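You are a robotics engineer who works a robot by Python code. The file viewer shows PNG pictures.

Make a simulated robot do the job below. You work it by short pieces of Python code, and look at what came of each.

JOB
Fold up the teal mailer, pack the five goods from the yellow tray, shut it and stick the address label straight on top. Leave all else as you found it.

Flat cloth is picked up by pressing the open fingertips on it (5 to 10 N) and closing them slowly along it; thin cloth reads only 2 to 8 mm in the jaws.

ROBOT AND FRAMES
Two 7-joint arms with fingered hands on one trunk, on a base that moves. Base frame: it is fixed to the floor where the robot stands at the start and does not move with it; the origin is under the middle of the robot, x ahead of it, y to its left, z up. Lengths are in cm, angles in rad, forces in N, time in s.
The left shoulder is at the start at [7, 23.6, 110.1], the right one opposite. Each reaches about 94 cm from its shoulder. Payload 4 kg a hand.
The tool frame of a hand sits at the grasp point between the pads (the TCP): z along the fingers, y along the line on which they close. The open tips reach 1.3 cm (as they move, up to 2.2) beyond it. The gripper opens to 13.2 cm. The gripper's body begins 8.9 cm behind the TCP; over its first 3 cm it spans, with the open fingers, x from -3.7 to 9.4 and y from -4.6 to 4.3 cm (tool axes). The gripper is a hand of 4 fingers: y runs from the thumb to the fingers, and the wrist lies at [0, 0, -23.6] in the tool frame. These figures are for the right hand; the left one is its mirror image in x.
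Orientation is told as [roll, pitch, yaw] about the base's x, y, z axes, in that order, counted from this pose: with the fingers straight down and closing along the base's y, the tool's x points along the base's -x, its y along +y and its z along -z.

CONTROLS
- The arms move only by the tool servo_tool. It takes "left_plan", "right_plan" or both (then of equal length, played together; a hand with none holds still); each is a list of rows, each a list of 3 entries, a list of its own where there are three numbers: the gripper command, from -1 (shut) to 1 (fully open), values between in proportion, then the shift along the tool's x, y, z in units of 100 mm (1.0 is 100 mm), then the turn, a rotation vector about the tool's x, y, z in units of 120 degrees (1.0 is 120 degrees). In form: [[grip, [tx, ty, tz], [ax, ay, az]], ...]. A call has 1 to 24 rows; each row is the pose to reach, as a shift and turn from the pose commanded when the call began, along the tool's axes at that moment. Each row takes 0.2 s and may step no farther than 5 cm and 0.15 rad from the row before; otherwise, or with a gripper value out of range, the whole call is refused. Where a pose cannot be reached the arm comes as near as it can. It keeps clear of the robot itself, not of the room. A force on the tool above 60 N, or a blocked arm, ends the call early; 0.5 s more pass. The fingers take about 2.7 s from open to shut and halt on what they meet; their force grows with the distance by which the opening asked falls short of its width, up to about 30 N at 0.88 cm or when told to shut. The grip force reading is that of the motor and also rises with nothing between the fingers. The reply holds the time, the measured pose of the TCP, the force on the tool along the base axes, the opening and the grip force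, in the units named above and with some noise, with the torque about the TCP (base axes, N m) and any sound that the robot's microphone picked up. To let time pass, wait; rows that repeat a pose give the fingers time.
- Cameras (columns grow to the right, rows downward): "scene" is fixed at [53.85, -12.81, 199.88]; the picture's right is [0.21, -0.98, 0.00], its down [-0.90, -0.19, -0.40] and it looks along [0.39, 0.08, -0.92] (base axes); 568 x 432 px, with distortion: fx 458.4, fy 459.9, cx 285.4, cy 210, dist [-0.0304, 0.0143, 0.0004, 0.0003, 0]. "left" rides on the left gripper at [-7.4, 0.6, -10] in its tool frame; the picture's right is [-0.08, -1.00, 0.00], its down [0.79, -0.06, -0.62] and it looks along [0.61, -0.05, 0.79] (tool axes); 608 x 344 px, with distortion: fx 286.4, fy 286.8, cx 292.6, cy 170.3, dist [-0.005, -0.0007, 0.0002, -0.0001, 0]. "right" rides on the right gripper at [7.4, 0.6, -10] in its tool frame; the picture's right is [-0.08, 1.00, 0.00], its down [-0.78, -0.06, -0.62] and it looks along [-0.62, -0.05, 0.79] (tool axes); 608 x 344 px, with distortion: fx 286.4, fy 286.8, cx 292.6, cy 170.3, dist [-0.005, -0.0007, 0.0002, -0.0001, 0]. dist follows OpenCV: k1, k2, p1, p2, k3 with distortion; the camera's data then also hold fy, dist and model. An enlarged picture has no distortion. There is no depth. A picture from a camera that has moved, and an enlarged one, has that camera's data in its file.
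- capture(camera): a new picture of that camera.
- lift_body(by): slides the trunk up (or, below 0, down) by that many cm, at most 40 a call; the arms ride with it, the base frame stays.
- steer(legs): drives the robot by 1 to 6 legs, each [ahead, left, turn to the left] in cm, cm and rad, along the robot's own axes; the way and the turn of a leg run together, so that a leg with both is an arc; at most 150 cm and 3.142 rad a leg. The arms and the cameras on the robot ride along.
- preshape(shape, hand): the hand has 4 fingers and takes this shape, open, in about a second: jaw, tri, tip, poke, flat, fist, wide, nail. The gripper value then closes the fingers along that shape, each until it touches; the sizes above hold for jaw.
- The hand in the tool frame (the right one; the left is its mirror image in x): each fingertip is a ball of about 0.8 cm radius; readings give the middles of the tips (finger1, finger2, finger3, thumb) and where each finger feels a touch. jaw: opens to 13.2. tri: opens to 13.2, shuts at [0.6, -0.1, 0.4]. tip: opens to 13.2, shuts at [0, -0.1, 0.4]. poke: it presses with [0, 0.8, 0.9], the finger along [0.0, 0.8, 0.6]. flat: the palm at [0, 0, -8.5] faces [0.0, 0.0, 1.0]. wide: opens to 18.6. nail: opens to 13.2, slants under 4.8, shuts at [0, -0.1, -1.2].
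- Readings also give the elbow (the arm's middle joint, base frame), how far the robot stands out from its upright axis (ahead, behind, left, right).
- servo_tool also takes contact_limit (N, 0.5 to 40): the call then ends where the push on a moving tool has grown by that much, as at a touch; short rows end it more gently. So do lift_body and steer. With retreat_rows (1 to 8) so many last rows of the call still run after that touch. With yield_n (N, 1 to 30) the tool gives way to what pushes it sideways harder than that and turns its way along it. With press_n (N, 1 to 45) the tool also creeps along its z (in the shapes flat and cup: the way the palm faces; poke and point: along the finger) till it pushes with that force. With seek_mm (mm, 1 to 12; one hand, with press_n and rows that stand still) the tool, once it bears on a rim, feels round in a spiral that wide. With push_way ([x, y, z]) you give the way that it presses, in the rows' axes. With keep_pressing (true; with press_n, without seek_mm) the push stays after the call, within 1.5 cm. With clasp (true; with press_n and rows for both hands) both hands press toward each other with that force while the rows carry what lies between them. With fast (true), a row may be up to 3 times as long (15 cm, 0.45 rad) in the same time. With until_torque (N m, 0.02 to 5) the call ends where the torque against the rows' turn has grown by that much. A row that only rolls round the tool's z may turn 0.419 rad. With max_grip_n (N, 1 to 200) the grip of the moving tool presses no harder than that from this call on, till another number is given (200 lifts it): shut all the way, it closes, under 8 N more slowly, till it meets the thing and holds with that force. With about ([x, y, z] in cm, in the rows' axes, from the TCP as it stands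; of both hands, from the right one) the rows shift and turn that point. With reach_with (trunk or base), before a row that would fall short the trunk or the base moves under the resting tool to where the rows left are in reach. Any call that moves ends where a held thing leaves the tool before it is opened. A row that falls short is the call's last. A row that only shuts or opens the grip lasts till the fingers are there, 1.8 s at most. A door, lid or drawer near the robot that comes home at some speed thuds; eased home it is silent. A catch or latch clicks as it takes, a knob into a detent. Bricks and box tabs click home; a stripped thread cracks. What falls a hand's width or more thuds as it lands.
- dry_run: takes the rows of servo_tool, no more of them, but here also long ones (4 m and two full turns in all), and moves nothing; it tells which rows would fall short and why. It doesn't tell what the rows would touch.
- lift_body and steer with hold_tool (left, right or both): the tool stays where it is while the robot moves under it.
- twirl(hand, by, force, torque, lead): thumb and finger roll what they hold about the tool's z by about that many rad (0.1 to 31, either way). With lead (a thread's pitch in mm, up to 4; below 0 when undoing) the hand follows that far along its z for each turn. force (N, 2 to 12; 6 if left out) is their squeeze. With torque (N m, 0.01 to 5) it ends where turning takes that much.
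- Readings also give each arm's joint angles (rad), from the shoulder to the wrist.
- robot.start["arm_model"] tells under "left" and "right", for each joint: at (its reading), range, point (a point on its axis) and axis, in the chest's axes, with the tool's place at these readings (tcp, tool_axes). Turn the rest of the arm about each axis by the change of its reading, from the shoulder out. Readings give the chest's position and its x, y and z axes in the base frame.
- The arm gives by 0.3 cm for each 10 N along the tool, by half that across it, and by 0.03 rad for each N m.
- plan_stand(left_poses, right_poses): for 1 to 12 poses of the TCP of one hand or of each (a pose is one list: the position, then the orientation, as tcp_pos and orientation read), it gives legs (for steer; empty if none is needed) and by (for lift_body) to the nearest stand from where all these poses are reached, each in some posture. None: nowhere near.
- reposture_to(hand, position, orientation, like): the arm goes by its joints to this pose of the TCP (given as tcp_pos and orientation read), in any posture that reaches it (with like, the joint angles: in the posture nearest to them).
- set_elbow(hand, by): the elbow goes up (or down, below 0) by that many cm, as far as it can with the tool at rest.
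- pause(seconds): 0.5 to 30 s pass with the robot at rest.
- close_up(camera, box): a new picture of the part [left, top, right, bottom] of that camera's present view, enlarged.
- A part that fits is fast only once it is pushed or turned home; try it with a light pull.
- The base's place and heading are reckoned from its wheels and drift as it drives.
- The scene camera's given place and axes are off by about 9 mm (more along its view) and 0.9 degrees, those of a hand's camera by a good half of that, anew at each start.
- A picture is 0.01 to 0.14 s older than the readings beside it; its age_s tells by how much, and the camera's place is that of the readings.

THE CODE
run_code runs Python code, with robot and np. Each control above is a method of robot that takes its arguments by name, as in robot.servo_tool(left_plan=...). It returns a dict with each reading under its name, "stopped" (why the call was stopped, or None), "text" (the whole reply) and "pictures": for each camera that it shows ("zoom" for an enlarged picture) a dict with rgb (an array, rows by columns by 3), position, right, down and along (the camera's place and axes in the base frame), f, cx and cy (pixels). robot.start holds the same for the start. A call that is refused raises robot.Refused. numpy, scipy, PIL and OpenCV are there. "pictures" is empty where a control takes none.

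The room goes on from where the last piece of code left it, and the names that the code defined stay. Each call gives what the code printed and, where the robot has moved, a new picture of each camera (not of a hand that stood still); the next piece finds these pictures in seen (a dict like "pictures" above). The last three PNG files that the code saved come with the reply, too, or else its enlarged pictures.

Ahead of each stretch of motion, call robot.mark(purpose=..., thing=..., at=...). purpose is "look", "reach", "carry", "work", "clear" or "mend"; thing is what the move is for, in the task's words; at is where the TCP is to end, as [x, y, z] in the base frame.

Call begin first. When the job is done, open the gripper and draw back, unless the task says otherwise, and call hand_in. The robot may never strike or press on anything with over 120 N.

Request:
begin()

```text
The code runs in /workdir/runs/start0.
clock: 0.0
left_tcp_pos: [62.22, 16.23, 99.49]
left_orientation: [0.002, 0.002, 0.001]
left_force: [-0.2, 0.1, -0.1]
left_torque: [0.01, -0.02, 0.02]
left_grip_width: 13.18
left_gripper_force: 0.0
left_shape: jaw
left_fingertips: [[-2.3, 7.46, 0.49], [0.03, 7.35, 0.52], [2.27, 7.33, 0.46], [0.07, -7.56, 0.44]]
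left_joint angles: [2.22, 0.246, -2.159, 1.192, -1.461, 0.723, -2.346]
left_elbow: [35.63, 29.49, 129.47]
right_tcp_pos: [51.37, -45.31, 107.31]
right_orientation: [0.0, 0.001, -0.001]
right_force: [-0.2, -0.1, -0.1]
right_torque: [0.0, -0.01, 0.0]
right_grip_width: 13.2
right_gripper_force: 0.0
right_shape: jaw
right_fingertips: [[2.37, 7.3, 0.57], [0.02, 7.41, 0.55], [-2.34, 7.34, 0.5], [0.07, -7.48, 0.44]]
right_joint angles: [-0.394, 2.553, 0.309, 1.419, -1.415, 0.913, 0.29]
right_elbow: [20.89, -41.96, 136.27]
trunk travel left (down, up): [-58.1, 35.9]
robot x, y, heading: [0.08, 0.25, -0.001]
stands out: [72.2, 28.8, 37.9, 54.0]
chest position: [0.31, -0.18, 110.15]
chest axes: [[1.0, 0.0, -0.0037], [0.0, 1.0, 0.0009], [0.0037, -0.0009, 1.0]]
at 0 s; pictures: scene, right, left
```

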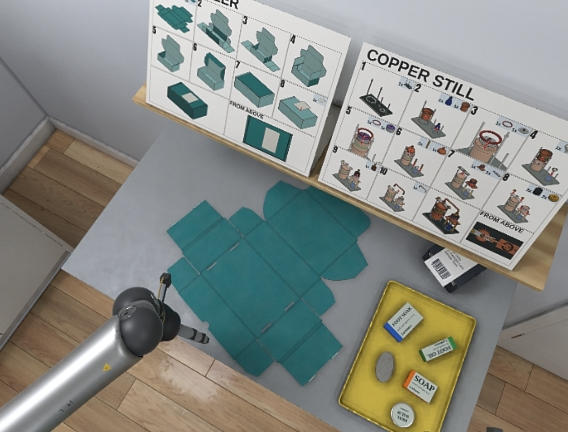

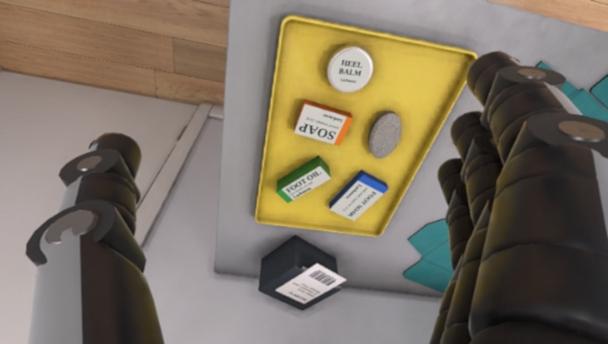

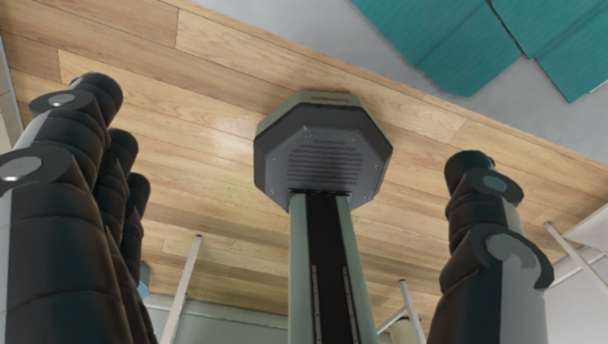

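```python
from PIL import Image
import json
print(robot.start.keys())
for k,v in robot.start['pictures'].items():
    print(k,{a:(b if a!='rgb' else b.shape) for a,b in v.items()})
print(robot.start['arm_model'])
r=robot.close_up(camera='scene',box=[140,0,350,180]); Image.fromarray(r['pictures']['zoom']['rgb']).save('sheet.png')
print({a:(b if a!='rgb' else b.shape) for a,b in r['pictures']['zoom'].items()})
r=robot.close_up(camera='scene',box=[140,170,400,400]); Image.fromarray(r['pictures']['zoom']['rgb']).save('blank.png')
r=robot.close_up(camera='scene',box=[320,230,520,432]); Image.fromarray(r['pictures']['zoom']['rgb']).save('tray.png')
```

```text
dict_keys(['stopped', 'text', 'clock', 'left_tcp_pos', 'left_orientation', 'left_force', 'left_torque', 'left_grip_width', 'left_gripper_force', 'left_shape', 'left_fingertips', 'left_joint angles', 'left_elbow', 'right_tcp_pos', 'right_orientation', 'right_force', 'right_torque', 'right_grip_width', 'right_gripper_force', 'right_shape', 'right_fingertips', 'right_joint angles', 'right_elbow', 'trunk travel left (down, up)', 'robot x, y, heading', 'stands out', 'chest position', 'chest axes', 'pictures', 'arm_model'])
scene {'position': array([ 53.85, -12.81, 199.88]), 'right': array([ 0.2114, -0.9774,  0.    ]), 'down': array([-0.8978, -0.1942, -0.3952]), 'along': array([ 0.3862,  0.0836, -0.9186]), 'f': 458.4, 'cx': 285.4, 'cy': 210.0, 'fy': 459.9, 'dist': array([-0.0304,  0.0143,  0.0004,  0.0003,  0.    ]), 'model': 'radial', 'age_s': 0.101, 'rgb': (432, 568, 3)}
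right {'position': array([ 43.93, -44.61, 117.29]), 'right': array([7.680e-02, 9.971e-01, 3.000e-04]), 'down': array([ 0.786 , -0.0608,  0.6151]), 'along': array([ 0.6133, -0.0471, -0.7884]), 'f': 286.4, 'cx': 292.6, 'cy': 170.3, 'fy': 286.8, 'dist': array([-0.005 , -0.0007,  0.0002, -0.0001,  0.    ]), 'model': 'radial', 'age_s': 0.12, 'rgb': (344, 608, 3)}
left {'position': array([ 69.49,  16.78, 109.62]), 'right': array([ 0.0772, -0.997 , -0.0037]), 'down': array([-0.7839, -0.063 ,  0.6177]), 'along': array([-0.6161, -0.0448, -0.7864]), 'f': 286.4, 'cx': 292.6, 'cy': 170.3, 'fy': 286.8, 'dist': array([-0.005 , -0.0007,  0.0002, -0.0001,  0.    ]), 'model': 'radial', 'age_s': 0.099, 'rgb': (344, 608, 3)}
{'left': {'at': [2.21936, 0.24662, -2.15967, 1.19223, -1.46049, 0.72222, -2.3459], 'range': [[-1.15192, 2.96706], [-0.40143, 2.56563], [-2.56563, 2.56563], [0.03491, 2.51327], [-1.46608, 1.46608], [-2.00713, 2.00713], [-3.00197, 3.00197]], 'point': [[6.59, 16.33, 0.04], [6.59, 23.65, 0.03], [14.62, 26.2, 6.16], [34.92, 29.62, 19.47], [57.55, 12.8, 19.38], [61.29, 16.43, 13.52], [61.33, 16.43, 8.02]], 'axis': [[0.0, -1.0, 0.0009], [-0.607, 0.0007, 0.7947], [-0.7707, -0.2447, -0.5884], [0.3969, 0.538, -0.7437], [-0.5318, -0.5255, -0.6641], [-0.6998, 0.7143, -0.0048], [-0.0062, 0.0006, 1.0]], 'slides': [False, False, False, False, False, False, False], 'tcp': [61.44, 16.42, -10.12], 'tool_axes': [[-1.0, -0.0001, -0.0062], [-0.0001, 1.0, -0.0006], [0.0062, -0.0006, -1.0]]}, 'right': {'at': [-0.39444, 2.55429, 0.30823, 1.4186, -1.41546, 0.91246, 0.29042], 'range': [[-1.15192, 2.96706], [-0.40143, 2.56563], [-2.56563, 2.56563], [0.03491, 2.51327], [-1.46608, 1.46608], [-2.00713, 2.00713], [-3.00197, 3.00197]], 'point': [[6.59, -16.12, 0.07], [6.59, -23.45, 0.07], [9.89, -29.22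, 8.1], [20.57, -41.88, 26.17], [48.62, -39.09, 26.18], [50.43, -45.04, 21.4], [50.46, -45.04, 15.9]], 'axis': [[0.0, -1.0, 0.0009], [-0.9246, 0.0004, 0.3809], [0.3171, -0.5535, 0.7702], [-0.0793, 0.7938, 0.603], [0.1701, -0.5853, 0.7928], [0.9581, 0.2863, 0.0058], [0.0064, -0.001, -1.0]], 'slides': [False, False, False, False, False, False, False], 'tcp': [50.58, -45.06, -2.24], 'tool_axes': [[-1.0, 0.0001, -0.0064], [0.0001, 1.0, -0.001], [0.0064, -0.001, -1.0]]}}
{'position': array([ 53.85, -12.81, 199.88]), 'right': array([ 0.2114, -0.9774,  0.    ]), 'down': array([-0.8978, -0.1942, -0.3952]), 'along': array([ 0.3862,  0.0836, -0.9186]), 'f': 1097.4, 'cx': 381.7, 'cy': 505.5, 'age_s': 0.101, 'rgb': (434, 568, 3)}
at 0 s; pictures: sheet.png, blank.png, tray.png
```

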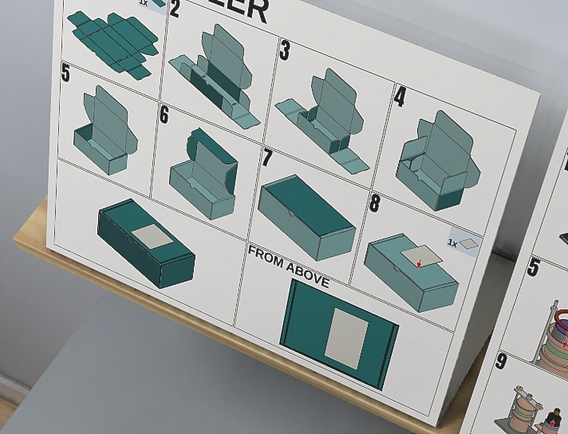

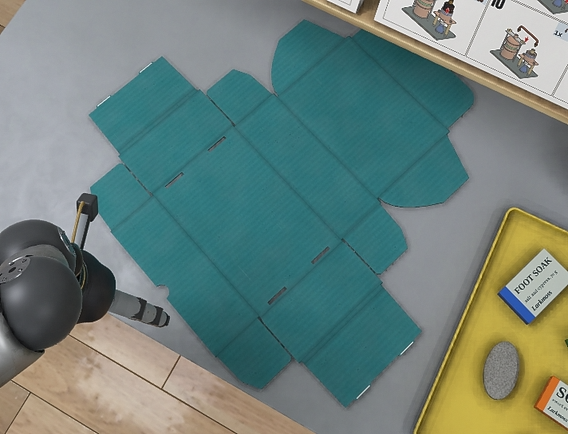

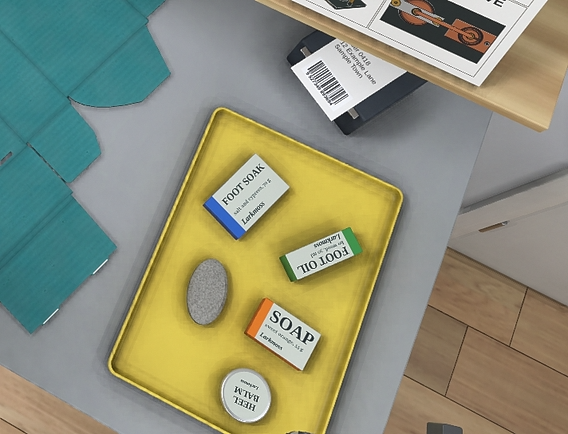

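```python
def zoom(cam,box,name=None):
    r=robot.close_up(camera=cam,box=box); p=r['pictures']['zoom']
    if name: Image.fromarray(p['rgb']).save(name)
    return p
def montage(ps,name,cols=2):
    ims=[p['rgb'] if isinstance(p,dict) else p for p in ps]
    H=max(i.shape[0] for i in ims);W=max(i.shape[1] for i in ims)
    rows=(len(ims)+cols-1)//cols
    M=np.zeros((H*rows,W*cols,3),np.uint8)
    for k,i in enumerate(ims):
        M[(k//cols)*H:(k//cols)*H+i.shape[0],(k%cols)*W:(k%cols)*W+i.shape[1]]=i
    Image.fromarray(M).save(name)
a=[zoom('scene',b) for b in ([145,0,215,53],[185,0,255,60],[230,15,300,75],[275,35,345,95])]
montage(a,'s1.png')
a=[zoom('scene',b) for b in ([140,25,210,80],[180,45,250,100],[220,60,290,115],[265,78,335,135])]
montage(a,'s2.png')
a=[zoom('scene',b) for b in ([150,70,230,130],[225,100,315,170])]
montage(a,'s3.png')
```

```text
at 0 s; pictures: s1.png, s2.png, s3.png
```

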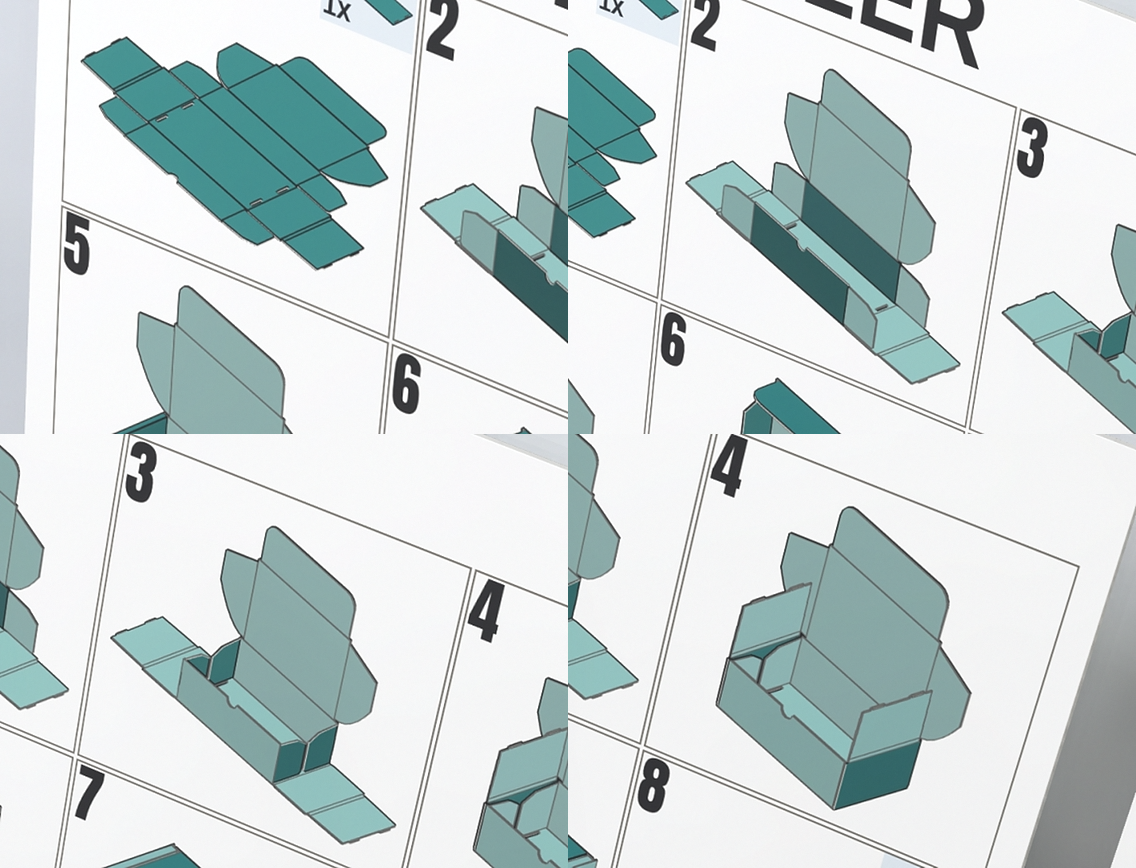

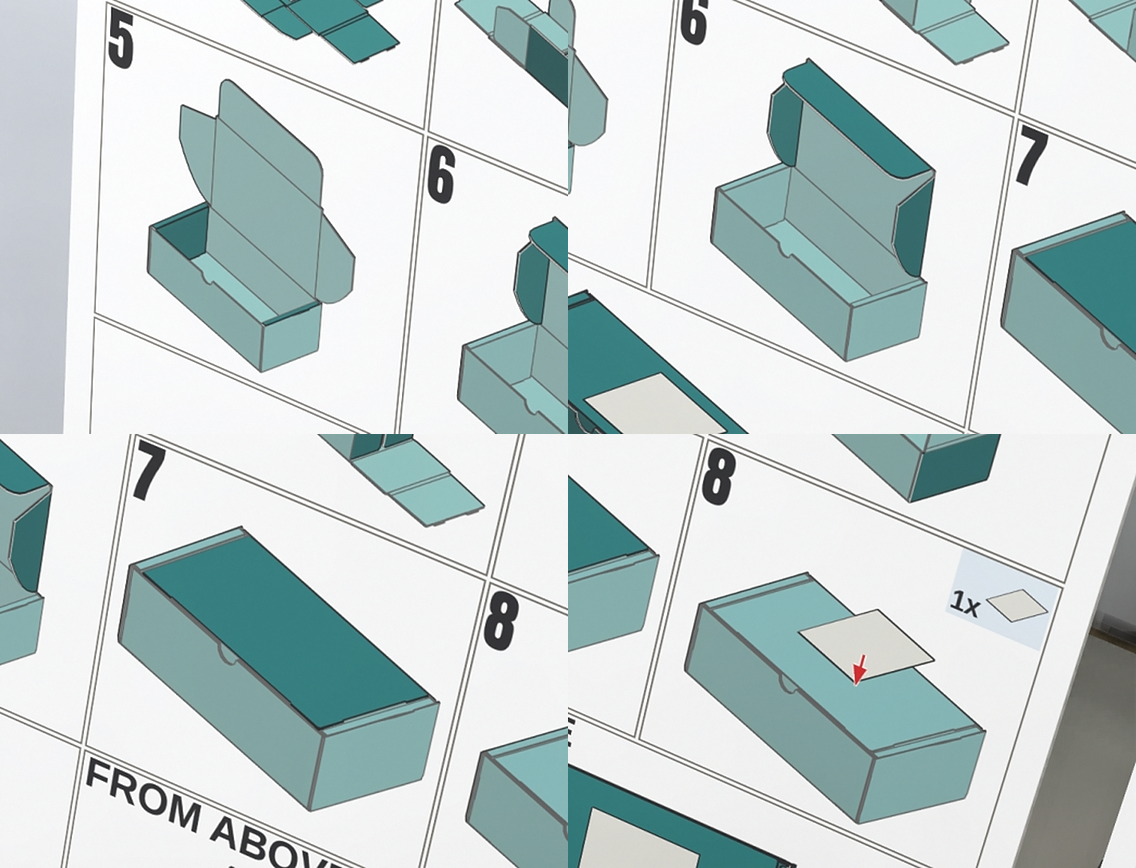

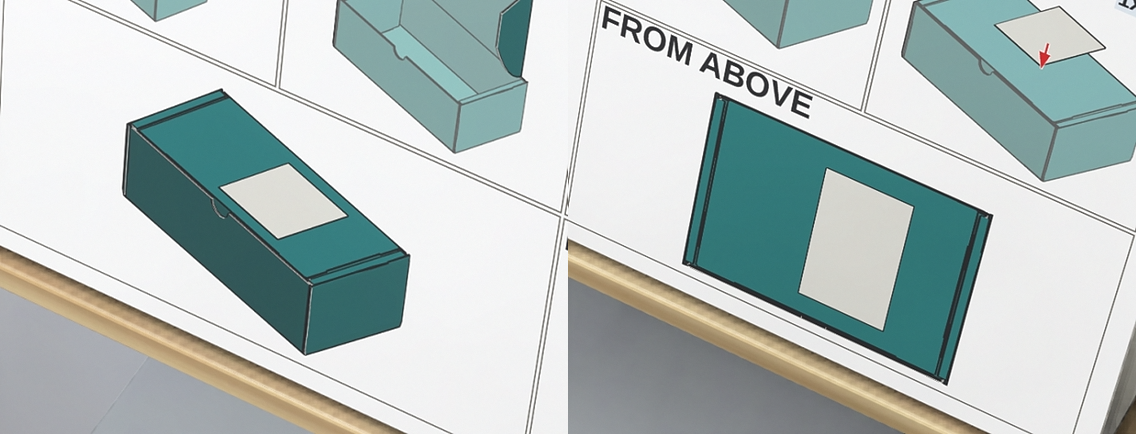

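```python
import cv2
def ray(p,u,v):
    if 'dist' in p:
        K=np.array([[p['f'],0,p['cx']],[0,p['fy'],p['cy']],[0,0,1]])
        x,y=cv2.undistortPoints(np.array([[[u,v]]],float),K,np.array(p['dist']))[0,0]
    else:
        x=(u-p['cx'])/p['f'];y=(v-p['cy'])/p['f']
    d=p['along']+x*p['right']+y*p['down']
    return np.array(p['position'],float),d/np.linalg.norm(d)
def onz(p,u,v,z):
    o,d=ray(p,u,v); return o+d*(z-o[2])/d[2]
def proj(p,P):
    P=np.atleast_2d(np.array(P,float))-p['position']
    x=P@p['right']/(P@p['along']); y=P@p['down']/(P@p['along'])
    if 'dist' in p:
        k1,k2,p1,p2,k3=p['dist']; r2=x*x+y*y; g=1+k1*r2+k2*r2**2+k3*r2**3
        x,y=x*g+2*p1*x*y+p2*(r2+2*x*x), y*g+p1*(r2+2*y*y)+2*p2*x*y
        return np.c_[x*p['f']+p['cx'],y*p['fy']+p['cy']]
    return np.c_[x*p['f']+p['cx'],y*p['f']+p['cy']]
def tri(*obs):
    A=np.zeros((3,3));b=np.zeros(3);R=[]
    for p,u,v in obs:
        o,d=ray(p,u,v);M=np.eye(3)-np.outer(d,d);A+=M;b+=M@o;R.append((o,M))
    X=np.linalg.solve(A,b)
    return X,[float(np.linalg.norm(M@(X-o))) for o,M in R]
np.set_printoptions(precision=2,suppress=True,linewidth=150)
zr=zoom('right',[230,0,490,250],'zr.png')
zr2=zoom('right',[230,200,470,344],'zr2.png')
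zl=zoom('left',[340,0,608,150],'zl.png')
for z in (zr,zr2,zl): print({a:(b if a!='rgb' else b.shape) for a,b in z.items()})
```

```text
{'position': array([ 43.93, -44.61, 117.29]), 'right': array([0.08, 1.  , 0.  ]), 'down': array([ 0.79, -0.06,  0.62]), 'along': array([ 0.61, -0.05, -0.79]), 'f': 394.7, 'cx': 210.5, 'cy': 235.5, 'age_s': 0.12, 'rgb': (346, 608, 3)}
{'position': array([ 43.93, -44.61, 117.29]), 'right': array([0.08, 1.  , 0.  ]), 'down': array([ 0.79, -0.06,  0.62]), 'along': array([ 0.61, -0.05, -0.79]), 'f': 685.0, 'cx': 166.0, 'cy': -71.0, 'age_s': 0.12, 'rgb': (346, 608, 3)}
{'position': array([ 69.49,  16.78, 109.62]), 'right': array([ 0.08, -1.  , -0.  ]), 'down': array([-0.78, -0.06,  0.62]), 'along': array([-0.62, -0.04, -0.79]), 'f': 641.8, 'cx': -106.3, 'cy': 388.0, 'age_s': 0.099, 'rgb': (346, 608, 3)}
at 0 s; pictures: zr.png, zr2.png, zl.png
```

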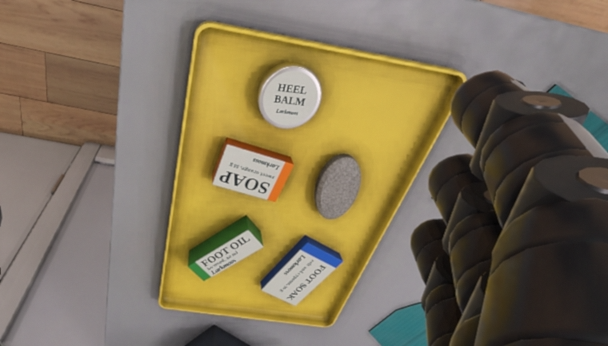

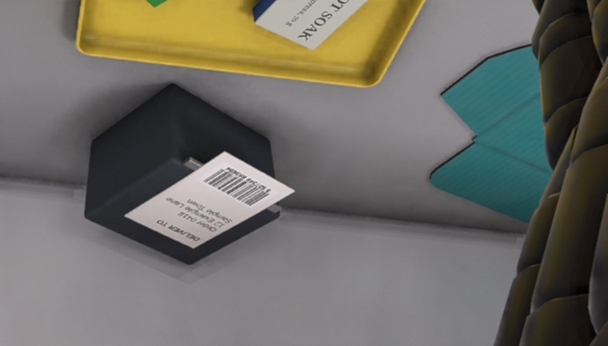

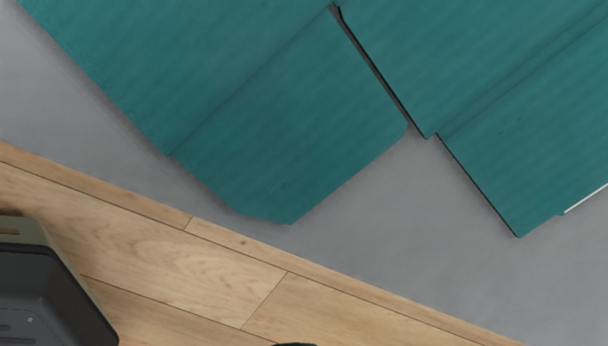

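```python
zA=zoom('scene',[160,190,270,274],'zA.png')
zB=zoom('scene',[235,305,350,392],'zB.png')
zC=zoom('scene',[255,175,385,290],'zC.png')
```

```text
at 0 s; pictures: zA.png, zB.png, zC.png
```

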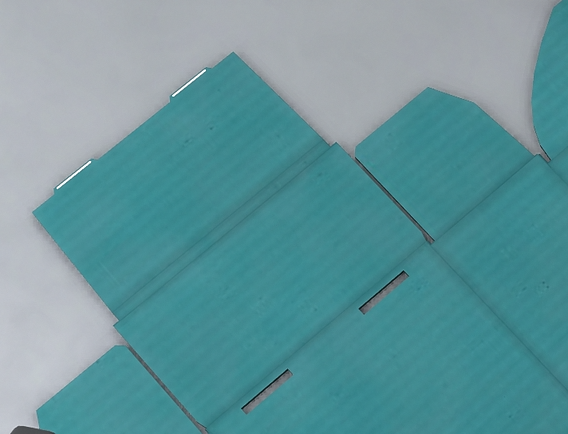

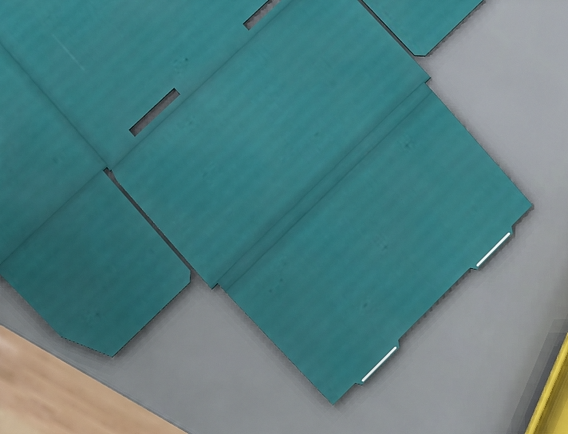

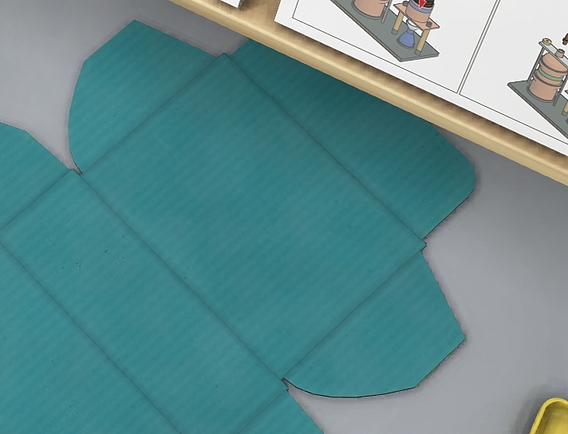

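```python
print(tri((zB,335,405),(zl,519,237)))
print(tri((zB,112,356),(zl,290,225)))
print(tri((zB,213,289),(zl,426,139)))
print(tri((zB,107,169),(zl,334,3)))
print(tri((zC,465,339),(zr2,441,94)))
print(tri((zC,426,243),(zr2,474,138)))
S0=robot.start['pictures']['scene']
zT=zoom('scene',[320,230,520,432])
print('tray',tri((zT,220,109),(zr,331,325)),tri((zT,403,193),(zr,161,306)),tri((zT,110,368),(zr,466,75)))
print('label',tri((zT,332,121),(zr2,225,152)),tri((zT,291,68),(zr2,295,191)))
print('balm',tri((zT,246,395),(zr,290,97)))
```

```text
(array([ 58.63, -15.76,  79.5 ]), [0.6801843270704186, 0.6801843270703974])
(array([58.43, -4.19, 79.46]), [0.8296841046194837, 0.8296841046194883])
(array([62.75, -8.63, 79.08]), [0.6690275804662291, 0.6690275804662115])
(array([67.53, -1.97, 78.47]), [0.5681841987832552, 0.5681841987832195])
(array([ 92.17, -26.14,  80.99]), [1.1051022151479017, 1.1051022151479108])
(array([ 98.65, -22.26,  81.03]), [1.2069599639414965, 1.2069599639415047])
tray (array([ 88.59, -32.41,  82.53]), [1.1751611746380553, 1.17516117463807]) (array([ 83.81, -55.29,  81.37]), [0.966672388362707, 0.9666723883626932]) (array([ 56.36, -24.56,  83.17]), [1.2128386676393073, 1.2128386676393283])
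label (array([ 88.68, -44.51,  87.72]), [0.9550212194681016, 0.95502121946811]) (array([ 93.93, -39.19,  88.  ]), [0.9663382266902172, 0.9663382266902173])
balm (array([ 57.01, -39.29,  82.9 ]), [1.1823765852561317, 1.182376585256113])
at 0 s; pictures: 021_zoom.png
```

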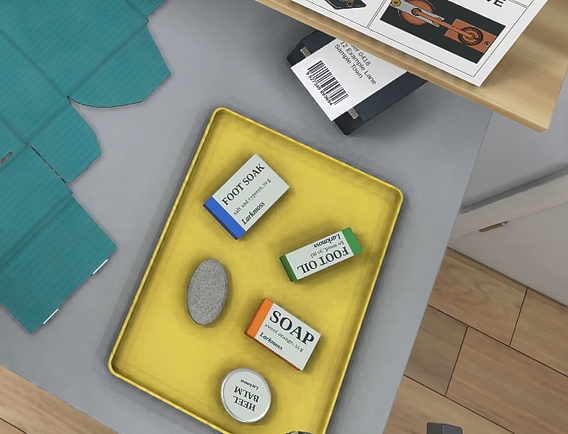

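```python
def ortho(p,z,xr,yr,s=10,grid=5,name=None):
    # image: up=+x, left=+y
    H=int((xr[1]-xr[0])*s);W=int((yr[1]-yr[0])*s)
    X=xr[1]-(np.arange(H)+.5)/s;Y=yr[1]-(np.arange(W)+.5)/s
    XX,YY=np.meshgrid(X,Y,indexing='ij')
    uv=proj(p,np.c_[XX.ravel(),YY.ravel(),np.full(XX.size,z)]).astype(np.float32)
    im=cv2.remap(p['rgb'],uv[:,0].reshape(H,W),uv[:,1].reshape(H,W),cv2.INTER_CUBIC)
    if grid:
        o=im.copy()
        for x in np.arange(np.ceil(xr[0]/grid)*grid,xr[1],grid):
            r=int((xr[1]-x)*s);cv2.line(o,(0,r),(W,r),(255,255,255),1);cv2.putText(im,'%g'%x,(0,r-2),0,0.4,(255,0,0),1);cv2.putText(o,'%g'%x,(0,r-2),0,0.4,(255,0,0),1)
        for y in np.arange(np.ceil(yr[0]/grid)*grid,yr[1],grid):
            c=int((yr[1]-y)*s);cv2.line(o,(c,0),(c,H),(255,255,255),1);cv2.putText(im,'%g'%y,(c+2,12),0,0.4,(255,0,0),1);cv2.putText(o,'%g'%y,(c+2,12),0,0.4,(255,0,0),1)
        im=cv2.addWeighted(im,0.75,o,0.25,0)
    if name: Image.fromarray(im).save(name)
    return im
ortho(S0,79.5,(35,135),(-70,65),s=8,grid=10,name='map.png')
Z=79.5
pts={'Lin_back':(zA,233,52),'Lin_front':(zA,33,213),'Lout_back':(zA,337,143),'Lout_front':(zA,114,326),'base_LB':(zA,431,244),'base_LF':(zA,207,432),
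'base_RF':(zB,109,169),'Rout_front':(zB,213,289),'Rin_front':(zB,335,405),'Rin_back':(zB,534,207),'Rout_back':(zB,431,78),
'lid_LB':(zC,76,173),'lid_RB':(zC,284,381),'lid_LF':(zC,227,54),'lid_RF':(zC,426,243),'dustR':(zC,465,339),'dustL':(zC,135,20)}
P={k:onz(*v,Z) for k,v in pts.items()}
for k in P: print(k,P[k])
```

```text
Lin_back [102.65  21.52  79.5 ]
Lin_front [91.07 29.48 79.5 ]
Lout_back [98.55 14.37 79.5 ]
Lout_front [85.82 23.24 79.5 ]
base_LB [93.91  7.84 79.5 ]
base_LF [81.28 16.74 79.5 ]
base_RF [67.98 -2.32 79.5 ]
Rout_front [63.34 -8.88 79.5 ]
Rin_front [ 59.26 -16.02  79.5 ]
Rin_back [ 70.77 -24.17  79.5 ]
Rout_back [ 76.1 -17.8  79.5]
lid_LB [99.96  3.06 79.5 ]
lid_RB [ 87.55 -15.08  79.5 ]
lid_LF [112.06  -6.07  79.5 ]
lid_RF [100.  -23.4  79.5]
dustR [ 93.35 -27.24  79.5 ]
dustL [113.42   1.5   79.5 ]
at 0 s; pictures: map.png
```

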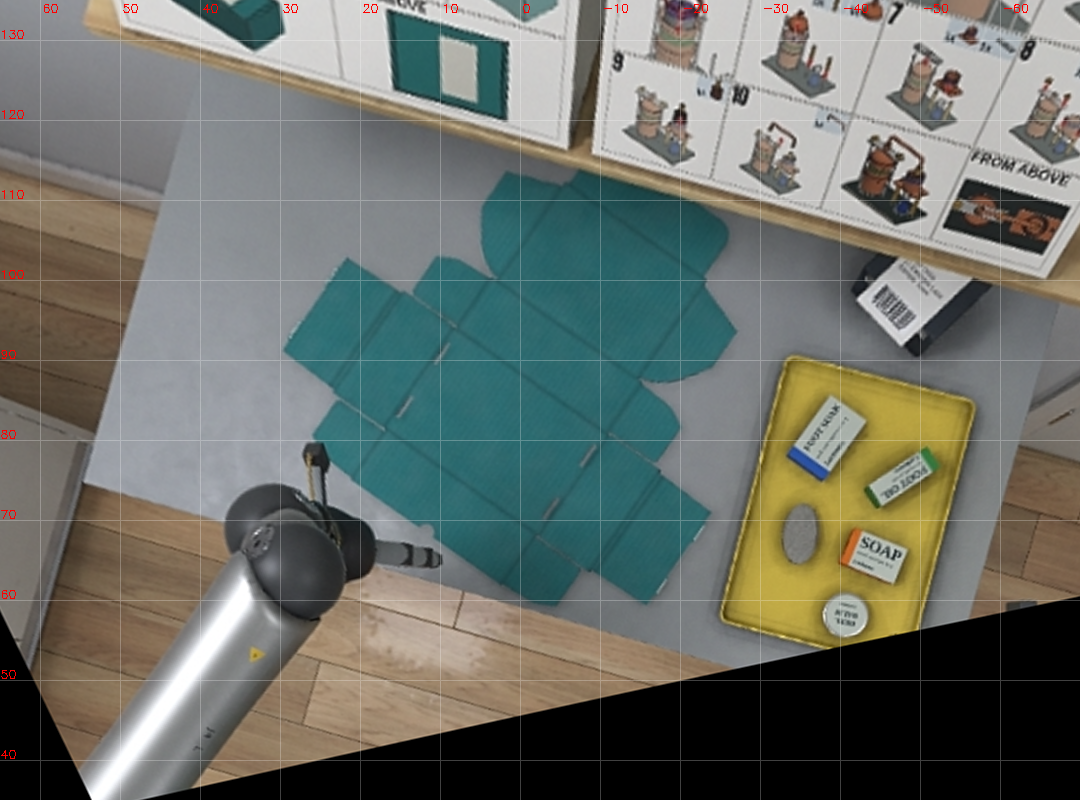

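```python
from scipy.spatial.transform import Rotation as Rot
R0p=robot.start['pictures']['right'];L0p=robot.start['pictures']['left']
print('table edge scene',onz(S0,62,268,79.5),onz(S0,300,413,79.5),onz(S0,160,132,79.5),onz(S0,517,284,79.5),onz(S0,466,428,79.5))
print('right cam back corner',onz(R0p,215,272,79.5),onz(R0p,440,296,79.5),onz(R0p,258,2,79.5),onz(R0p,440,2,79.5),onz(R0p,608,48,79.5))
print('left cam edge',onz(L0p,190,1,79.5),onz(L0p,606,163,79.5))
for z in (0,15,25): print('base',z,[onz(L0p,u,v,z)[:2] for u,v in [(300,90),(352,93),(392,148),(256,135),(372,200)]])
for z in (95,100,105,110,115): print('shelf',z,onz(S0,133,98,z),onz(S0,545,289,z),onz(S0,147,85,z))
print('floor things',onz(S0,68,252,0),onz(S0,0,195,0),onz(S0,0,370,0),onz(S0,52,122,0))
a=[zoom('scene',b) for b in ([0,100,170,380],[450,230,568,432],[110,60,220,160])]
montage(a,'room.png')
```

```text
table edge scene [74.79 54.14 79.5 ] [ 53.27 -16.53  79.5 ] [121.86  41.62  79.5 ] [ 96.53 -67.34  79.5 ] [ 58.3  -56.04  79.5 ]
right cam back corner [101.68 -67.08  79.5 ] [116.74 -12.47  79.5 ] [ 48.59 -48.95  79.5 ] [ 50.17 -28.06  79.5 ] [56.86 -5.59 79.5 ]
left cam edge [64.79 25.96 79.5 ] [ 50.42 -25.88  79.5 ]
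base 0 [array([24.42, 10.73]), array([ 24.83, -10.2 ]), array([  0.2 , -33.87]), array([ 2.16, 28.27]), array([-32.92, -32.9 ])]
base 15 [array([30.59, 11.56]), array([30.94, -6.51]), array([  9.68, -26.94]), array([11.37, 26.7 ]), array([-18.91, -26.1 ])]
base 25 [array([34.7 , 12.11]), array([35.01, -4.05]), array([ 16.  , -22.32]), array([17.51, 25.65]), array([ -9.57, -21.57])]
shelf 95 [122.17  45.62  95.  ] [ 91.2  -66.81  95.  ] [127.26  43.25  95.  ]
shelf 100 [118.92  42.83 100.  ] [ 89.42 -64.24 100.  ] [123.76  40.58 100.  ]
shelf 105 [115.66  40.05 105.  ] [ 87.64 -61.66 105.  ] [120.26  37.91 105.  ]
shelf 110 [112.4   37.26 110.  ] [ 85.86 -59.09 110.  ] [116.76  35.24 110.  ]
shelf 115 [109.15  34.48 115.  ] [ 84.08 -56.51 115.  ] [113.26  32.56 115.  ]
floor things [96.3  98.64  0.  ] [116.3 142.8   0. ] [ 41.94 106.5    0.  ] [160.87 135.03   0.  ]
at 0 s; pictures: room.png
```

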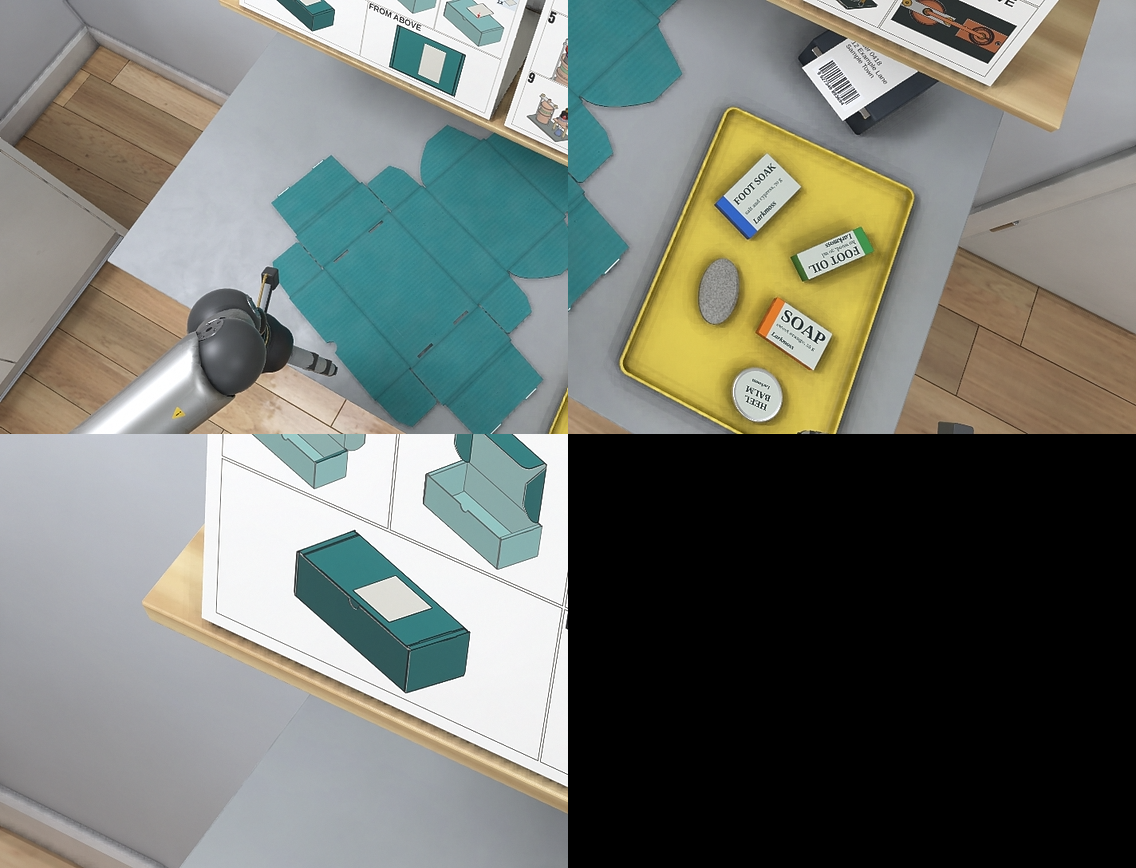

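```python
from scipy.optimize import least_squares
AM=robot.start['arm_model']
RD=np.array([[-1,0,0],[0,1,0],[0,0,-1.]])
def rpy2R(o): return Rot.from_euler('xyz',o).as_matrix()@RD
def R2rpy(R): return Rot.from_matrix(R@RD.T).as_euler('xyz')
def fk(h,q,pts=False):
    m=AM[h];R=np.eye(3);t=np.zeros(3);P=[]
    for i in range(7):
        a=np.array(m['axis'][i]);a=a/np.linalg.norm(a);p=np.array(m['point'][i])
        P.append(R@p+t)
        Ri=Rot.from_rotvec(a*(q[i]-m['at'][i])).as_matrix()
        t=R@(p-Ri@p)+t;R=R@Ri
    X=R@np.array(m['tcp'])+t;Rt=R@np.array(m['tool_axes']).T
    return (X,Rt,np.array(P)) if pts else (X,Rt)
def ik(h,p,R,q0,w=0.02):
    lo,hi=np.array(AM[h]['range']).T
    q0=np.clip(q0,lo+1e-3,hi-1e-3)
    def f(q):
        X,Rt=fk(h,q)
        return np.r_[(X-p),20*Rot.from_matrix(Rt@R.T).as_rotvec(),w*(q-q0)]
    s=least_squares(f,q0,bounds=(lo,hi),max_nfev=60)
    e=f(s.x)
    return s.x,np.linalg.norm(e[:3]),np.linalg.norm(e[3:6])/20
for h in ('left','right'):
    X,R,Pj=fk(h,np.zeros(7),True);print(h,X,'\n',R,'\n',Pj)
    m=AM[h];
    # axes at zero
    Rr=np.eye(3)
    for i in range(7):
        a=np.array(m['axis'][i]);print(i,Rr@a);Rr=Rr@Rot.from_rotvec(a*(0-m['at'][i])).as_matrix()
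print(robot.start['text'])
import inspect
print([x for x in dir(robot) if not x.startswith('_')])
```

```text
left [  6.92  23.57 -94.2 ] 
 [[ 0.  1.  0.]
 [ 1. -0. -0.]
 [-0.  0. -1.]] 
 [[  6.59  16.33   0.04]
 [  6.59  23.65   0.04]
 [  6.63  23.64 -10.38]
 [  9.85  23.62 -34.68]
 [  6.82  23.6  -62.72]
 [  6.84  23.58 -70.56]
 [  6.85  23.58 -76.06]]
0 [ 0. -1.  0.]
1 [ 1. -0.  0.]
2 [-0.  0.  1.]
3 [ 0. -1.  0.]
4 [ 1. -0.  0.]
5 [-0. -1.  0.]
6 [-0.  0.  1.]
right [  6.94 -23.54 -94.16] 
 [[ 0.  1.  0.]
 [ 1. -0. -0.]
 [-0.  0. -1.]] 
 [[  6.59 -16.12   0.07]
 [  6.59 -23.45   0.07]
 [  6.63 -23.46 -10.35]
 [  9.86 -23.48 -34.65]
 [  6.82 -23.5  -62.68]
 [  6.85 -23.51 -70.52]
 [  6.87 -23.52 -76.02]]
0 [ 0. -1.  0.]
1 [-1.  0. -0.]
2 [ 0. -0. -1.]
3 [ 0. -1.  0.]
4 [-1.  0. -0.]
5 [-0. -1.  0.]
6 [ 0. -0. -1.]
clock: 0.0
left_tcp_pos: [62.22, 16.23, 99.49]
left_orientation: [0.002, 0.002, 0.001]
left_force: [-0.2, 0.1, -0.1]
left_torque: [0.01, -0.02, 0.02]
left_grip_width: 13.18
left_gripper_force: 0.0
left_shape: jaw
left_fingertips: [[-2.3, 7.46, 0.49], [0.03, 7.35, 0.52], [2.27, 7.33, 0.46], [0.07, -7.56, 0.44]]
left_joint angles: [2.22, 0.246, -2.159, 1.192, -1.461, 0.723, -2.346]
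left_elbow: [35.63, 29.49, 129.47]
right_tcp_pos: [51.37, -45.31, 107.31]
right_orientation: [0.0, 0.001, -0.001]
right_force: [-0.2, -0.1, -0.1]
right_torque: [0.0, -0.01, 0.0]
right_grip_width: 13.2
right_gripper_force: 0.0
right_shape: jaw
right_fingertips: [[2.37, 7.3, 0.57], [0.02, 7.41, 0.55], [-2.34, 7.34, 0.5], [0.07, -7.48, 0.44]]
right_joint angles: [-0.394, 2.553, 0.309, 1.419, -1.415, 0.913, 0.29]
right_elbow: [20.89, -41.96, 136.27]
trunk travel left (down, up): [-58.1, 35.9]
robot x, y, heading: [0.08, 0.25, -0.001]
stands out: [72.2, 28.8, 37.9, 54.0]
chest position: [0.31, -0.18, 110.15]
chest axes: [[1.0, 0.0, -0.0037], [0.0, 1.0, 0.0009], [0.0037, -0.0009, 1.0]]
['Refused', 'start']
at 0 s; pictures: none, as the robot has not moved
```

```python
def Rz(a): return Rot.from_euler('z',a).as_matrix()
def Rx(a): return Rot.from_euler('x',a).as_matrix()
def Ry(a): return Rot.from_euler('y',a).as_matrix()
D=np.pi/180
def frame(z,y):
    z=np.array(z,float);z/=np.linalg.norm(z);y=np.array(y,float);y-=z*(y@z);y/=np.linalg.norm(y)
    return np.c_[np.cross(y,z),y,z]
qn={'left':np.array([0.3,0.5,0,1.4,0,-1.3,0.]),'right':np.array([0.3,0.5,0,1.4,0,-1.3,0.])}
def margin(h,q):
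    lo,hi=np.array(AM[h]['range']).T
    return np.minimum(q-lo,hi-q).min()
tests=[('left',(52,3,80),frame((0,0,-1),(0,-1,0))),('left',(62,3,80),frame((0,0,-1),(0,-1,0))),('right',(31,0,78),frame((1,0,-.5),(0,1,0))),('right',(31,0,78),frame((1,0,-.5),(0,0,1))),
('right',(45,-25,80),frame((0,1,-1),(0,1,0))),('right',(47,-8,83),frame((0,-.3,-1),(0,1,0))),('left',(47,15,83),frame((0,.3,-1),(0,-1,0))),('right',(58,0,105),frame((0,1,-.5),(-1,0,0))),
('right',(69,-37,82),frame((0,0,-1),(0,1,0))),('right',(79,-37,88),frame((1,-.4,-.3),(0,0,1))),('right',(45,-18,83),frame((0,1,-.2),(0,0,1))),('right',(45,-18,83),frame((0,1,-.2),(1,0,0)))]
for hz in (115,125,135):
    print(hz)
    for h,p,R in tests:
        best=None
        for q7 in (-2,0,2):
            q0=qn[h].copy();q0[6]=q7
            q,e,er=ik(h,np.array(p)-[0,0,hz],R,q0,w=0.05)
            c=e+20*er-margin(h,q)
            if best is None or c<best[0]: best=(c,q,e,er)
        _,q,e,er=best
        print(' ',h,p,q,'%.2f %.3f m%.2f'%(e,er,margin(h,q)),fk(h,q,True)[2][3]+[0,0,hz])
```

```text
115
  left (52, 3, 80) [ 0.34 -0.15 -0.4   1.79 -0.   -2.01 -1.14] 2.20 0.158 m0.00 [20.86 17.16 83.89]
  left (62, 3, 80) [ 0.69 -0.23 -0.27  1.29  0.   -2.01 -1.22] 0.13 0.005 m0.00 [30.34 14.81 91.08]
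  right (31, 0, 78) [ 1.23  0.13 -2.34  2.35 -0.   -2.01  0.76] 1.88 0.168 m0.00 [ 38.61 -25.72 101.42]
  right (31, 0, 78) [-0.99 -0.16 -0.88  2.26  0.66 -0.01 -0.65] 0.00 0.000 m0.16 [-20.6  -15.41  94.76]
  right (45, -25, 80) [ 0.12 -0.4   0.46  2.16  0.39 -2.01 -2.25] 5.02 0.453 m0.00 [ 13.45 -11.19  83.15]
  right (47, -8, 83) [ 0.25  0.13 -0.59  2.09 -0.   -2.01 -1.03] 4.47 0.377 m0.00 [ 17.8  -26.36  82.17]
  left (47, 15, 83) [ 0.17  0.21 -0.45  2.18 -0.   -2.01 -1.16] 4.16 0.361 m0.00 [15.32 29.66 81.81]
  right (58, 0, 105) [ 1.11  0.48 -0.55  1.5  -1.47  0.25 -0.67] 0.00 0.000 m0.00 [ 36.17 -37.95 103.61]
  right (69, -37, 82) [ 0.89  0.18  0.09  1.03  0.12 -1.93 -1.88] 0.00 0.000 m0.08 [ 35.1  -29.84  96.02]
  right (79, -37, 88) [ 0.71  0.72 -0.93  1.5   0.43 -0.91  0.92] 0.00 0.000 m1.01 [ 26.18 -44.42  95.26]
  right (45, -18, 83) [ 0.26  0.82 -0.22  1.57 -1.41  0.63  0.22] 0.00 0.000 m0.06 [ 15.85 -48.47  92.6 ]
  right (45, -18, 83) [ 0.26  0.81 -0.21  1.57 -1.42  0.62  1.79] 0.00 0.000 m0.04 [ 15.89 -48.26  92.38]
125
  left (52, 3, 80) [ 0.36 -0.09 -0.52  1.57  0.29 -1.95 -1.32] 0.00 0.000 m0.06 [21.51 18.9  93.88]
  left (62, 3, 80) [ 0.62 -0.2  -0.37  1.12  0.29 -1.78 -1.44] 0.00 0.000 m0.20 [28.79 15.52 99.4 ]
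  right (31, 0, 78) [ 1.07 -0.03 -2.5   2.03 -0.   -2.01  0.93] 0.80 0.066 m0.00 [ 35.86 -20.68 106.3 ]
  right (31, 0, 78) [-0.89 -0.15 -0.7   1.98  0.57  0.08 -0.41] 0.01 0.000 m0.25 [-18.27 -16.17 101.72]
  right (45, -25, 80) [ 0.27 -0.4   0.74  1.82  0.25 -2.01 -2.39] 3.51 0.242 m0.00 [ 17.56 -11.86  94.06]
  right (47, -8, 83) [ 0.27  0.1  -0.64  1.83 -0.   -2.01 -0.98] 2.11 0.157 m0.00 [ 18.41 -25.06  92.3 ]
  left (47, 15, 83) [ 0.2   0.19 -0.51  1.93 -0.   -2.01 -1.1 ] 1.84 0.145 m0.00 [16.15 28.57 91.86]
  right (58, 0, 105) [ 0.91  0.45 -0.51  1.46 -1.45  0.15 -0.87] 0.00 0.000 m0.02 [ 33.59 -37.08 107.71]
  right (69, -37, 82) [ 0.9   0.22  0.23  0.7  -0.74 -1.65 -1.15] 0.00 0.000 m0.36 [ 35.04 -31.65 106.64]
  right (79, -37, 88) [ 0.62  0.59 -0.96  1.26  0.55 -0.7   0.91] 0.00 0.000 m0.92 [ 25.79 -40.78 101.67]
  right (45, -18, 83) [ 0.34  0.73 -0.42  1.21 -1.47  0.62 -0.12] 0.00 0.000 m0.00 [ 18.4  -45.61 100.86]
  right (45, -18, 83) [ 0.36  0.76 -0.49  1.24 -1.4   0.68  1.48] 0.00 0.000 m0.07 [ 18.41 -46.44 101.66]
135
  left (52, 3, 80) [ 0.3  -0.13 -0.49  1.34  0.34 -1.68 -1.41] 0.00 0.000 m0.28 [ 19.58  17.79 103.21]
  left (62, 3, 80) [ 0.68 -0.16 -0.28  0.77 -0.51 -1.45 -0.74] 0.00 0.000 m0.24 [ 30.5   17.15 110.5 ]
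  right (31, 0, 78) [-0.64 -0.04 -0.77  1.61  0.76  0.14 -1.65] 0.00 0.000 m0.36 [-12.18 -19.73 105.91]
  right (31, 0, 78) [-0.61 -0.01 -0.82  1.6   0.82  0.12 -0.04] 0.00 0.000 m0.39 [-11.34 -20.68 105.29]
  right (45, -25, 80) [ 0.31  0.67 -0.3   1.16 -1.47 -0.05 -0.17] 0.00 0.000 m0.00 [ 17.97 -44.33 109.55]
  right (47, -8, 83) [ 0.33  0.1  -0.8   1.55  0.25 -1.93 -1.1 ] 0.00 0.000 m0.08 [ 20.11 -24.7  102.95]
  left (47, 15, 83) [ 0.26  0.2  -0.67  1.65  0.23 -1.92 -1.19] 0.00 0.000 m0.09 [ 17.78  28.69 102.39]
  right (58, 0, 105) [ 0.76  0.39 -0.48  1.32 -1.42  0.09 -1.12] 0.00 0.000 m0.05 [ 31.24 -35.4  113.48]
  right (69, -37, 82) [ 0.91  0.16  0.14  0.43  0.03 -1.35 -1.82] 0.00 0.000 m0.40 [ 35.5  -29.57 116.55]
  right (79, -37, 88) [ 0.63  0.43 -1.05  0.86  0.59 -0.47  1.04] 0.00 0.000 m0.83 [ 27.17 -35.39 109.57]
  right (45, -18, 83) [ 0.65  0.75 -1.3   0.95 -0.85  1.11  0.01] 0.00 0.000 m0.62 [ 23.82 -45.03 113.77]
  right (45, -18, 83) [ 0.65  0.77 -1.34  0.98 -0.77  1.12  1.64] 0.00 0.000 m0.69 [ 23.7  -45.42 114.07]
at 0 s; pictures: none, as the robot has not moved
```

```python
TH=-15.5*D
nT=np.array([np.cos(TH),np.sin(TH),0]);tT=np.array([-np.sin(TH),np.cos(TH),0])
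ST={'r':robot.start}
def upd(r):
    ST['r']=r;return r
def brief(r=None,hs=('left','right')):
    r=r or ST['r']
    print('t=%.1f stopped=%s'%(r['clock'],r['stopped']))
    for h in hs:
        if h+'_tcp_pos' in r: print(' ',h,r[h+'_tcp_pos'],r[h+'_orientation'],'F',r[h+'_force'],'w',r[h+'_grip_width'],'gf',r[h+'_gripper_force'])
    for l in r['text'].split('\n'):
        if any(k in l.lower() for k in ('sound','touch','click','thud','short','heard')): print('  >',l)
tgt=18*nT+22*tT
V=np.array([[np.sin(TH),-(1-np.cos(TH))],[1-np.cos(TH),np.sin(TH)]])/TH
leg=np.linalg.solve(V,tgt[:2]);print(tgt,leg)
robot.mark(purpose='reach',thing='teal mailer',at=[80.9,2.8,80])
r=upd(robot.lift_body(by=25));brief()
r=upd(robot.steer(legs=[[float(leg[0]),float(leg[1]),TH]]));print(r['text'])
```

```text
[23.22 16.39  0.  ] [20.87 19.43]
t=3.5 stopped=None
  left [62.22, 16.14, 124.46] [0.002, 0.003, 0.001] F [0.6, -0.7, -0.2] w 13.18 gf 0.1
  right [51.48, -45.28, 132.25] [0.002, 0.002, -0.001] F [0.4, 0.0, 0.1] w 13.2 gf 0.0
clock: 6.1
left_tcp_pos: [87.47, 15.66, 124.37]
left_orientation: [0.001, 0.002, -0.262]
left_force: [-0.3, 0.6, -0.1]
left_torque: [0.01, 0.01, 0.0]
left_grip_width: 13.18
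left_gripper_force: 0.2
left_shape: jaw
left_fingertips: [[-2.3, 7.46, 0.49], [0.03, 7.35, 0.52], [2.27, 7.33, 0.46], [0.07, -7.56, 0.44]]
left_joint angles: [2.22, 0.246, -2.161, 1.194, -1.461, 0.724, -2.344]
left_elbow: [64.56, 35.82, 154.42]
right_tcp_pos: [61.11, -40.8, 132.41]
right_orientation: [0.003, 0.003, -0.261]
right_force: [-0.2, 0.1, -0.1]
right_torque: [-0.01, -0.03, 0.03]
right_grip_width: 13.2
right_gripper_force: 0.0
right_shape: jaw
right_fingertips: [[2.37, 7.3, 0.57], [0.02, 7.41, 0.55], [-2.34, 7.34, 0.5], [0.07, -7.48, 0.44]]
right_joint angles: [-0.391, 2.555, 0.304, 1.422, -1.414, 0.915, 0.291]
right_elbow: [32.29, -29.91, 161.26]
trunk travel left (down, up): [-83.1, 10.9]
robot x, y, heading: [22.95, 15.66, -0.263]
stands out: [72.4, 28.8, 37.9, 53.9]
chest position: [23.58, 15.82, 135.21]
chest axes: [[0.9659, -0.259, -0.0047], [0.259, 0.9659, 0.0004], [0.0045, -0.0017, 1.0]]
at 6 s; pictures: scene, right, left
```

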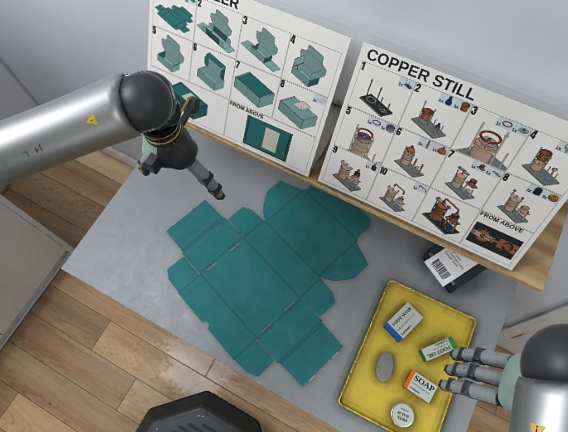

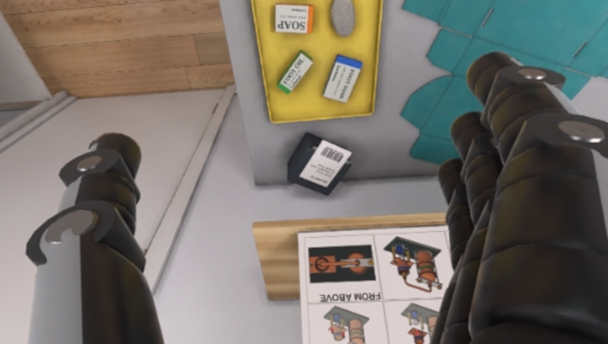

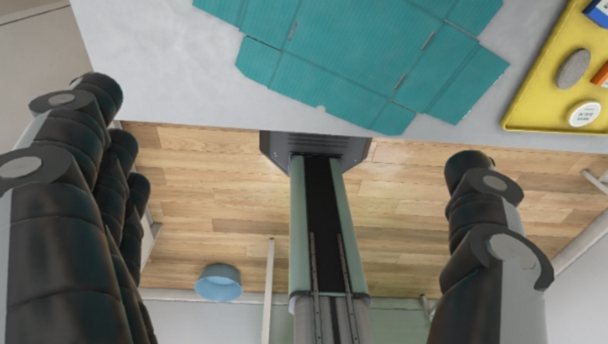

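```python
R1=seen['right'];L1=seen['left'];S1=seen['scene']
print(tri((S1,545,289),(R1,253,224)))
zl1=zoom('left',[180,0,520,150],'a.png')
zr1=zoom('right',[235,0,500,240],'b.png')
zs1=zoom('scene',[130,100,250,210]);zs2=zoom('scene',[420,330,540,420]);montage([zs1,zs2],'c.png')
```

```text
(array([ 85.31, -57.21, 111.31]), [1.069313052617365, 1.0693130526173675])
at 6 s; pictures: a.png, b.png, c.png
```

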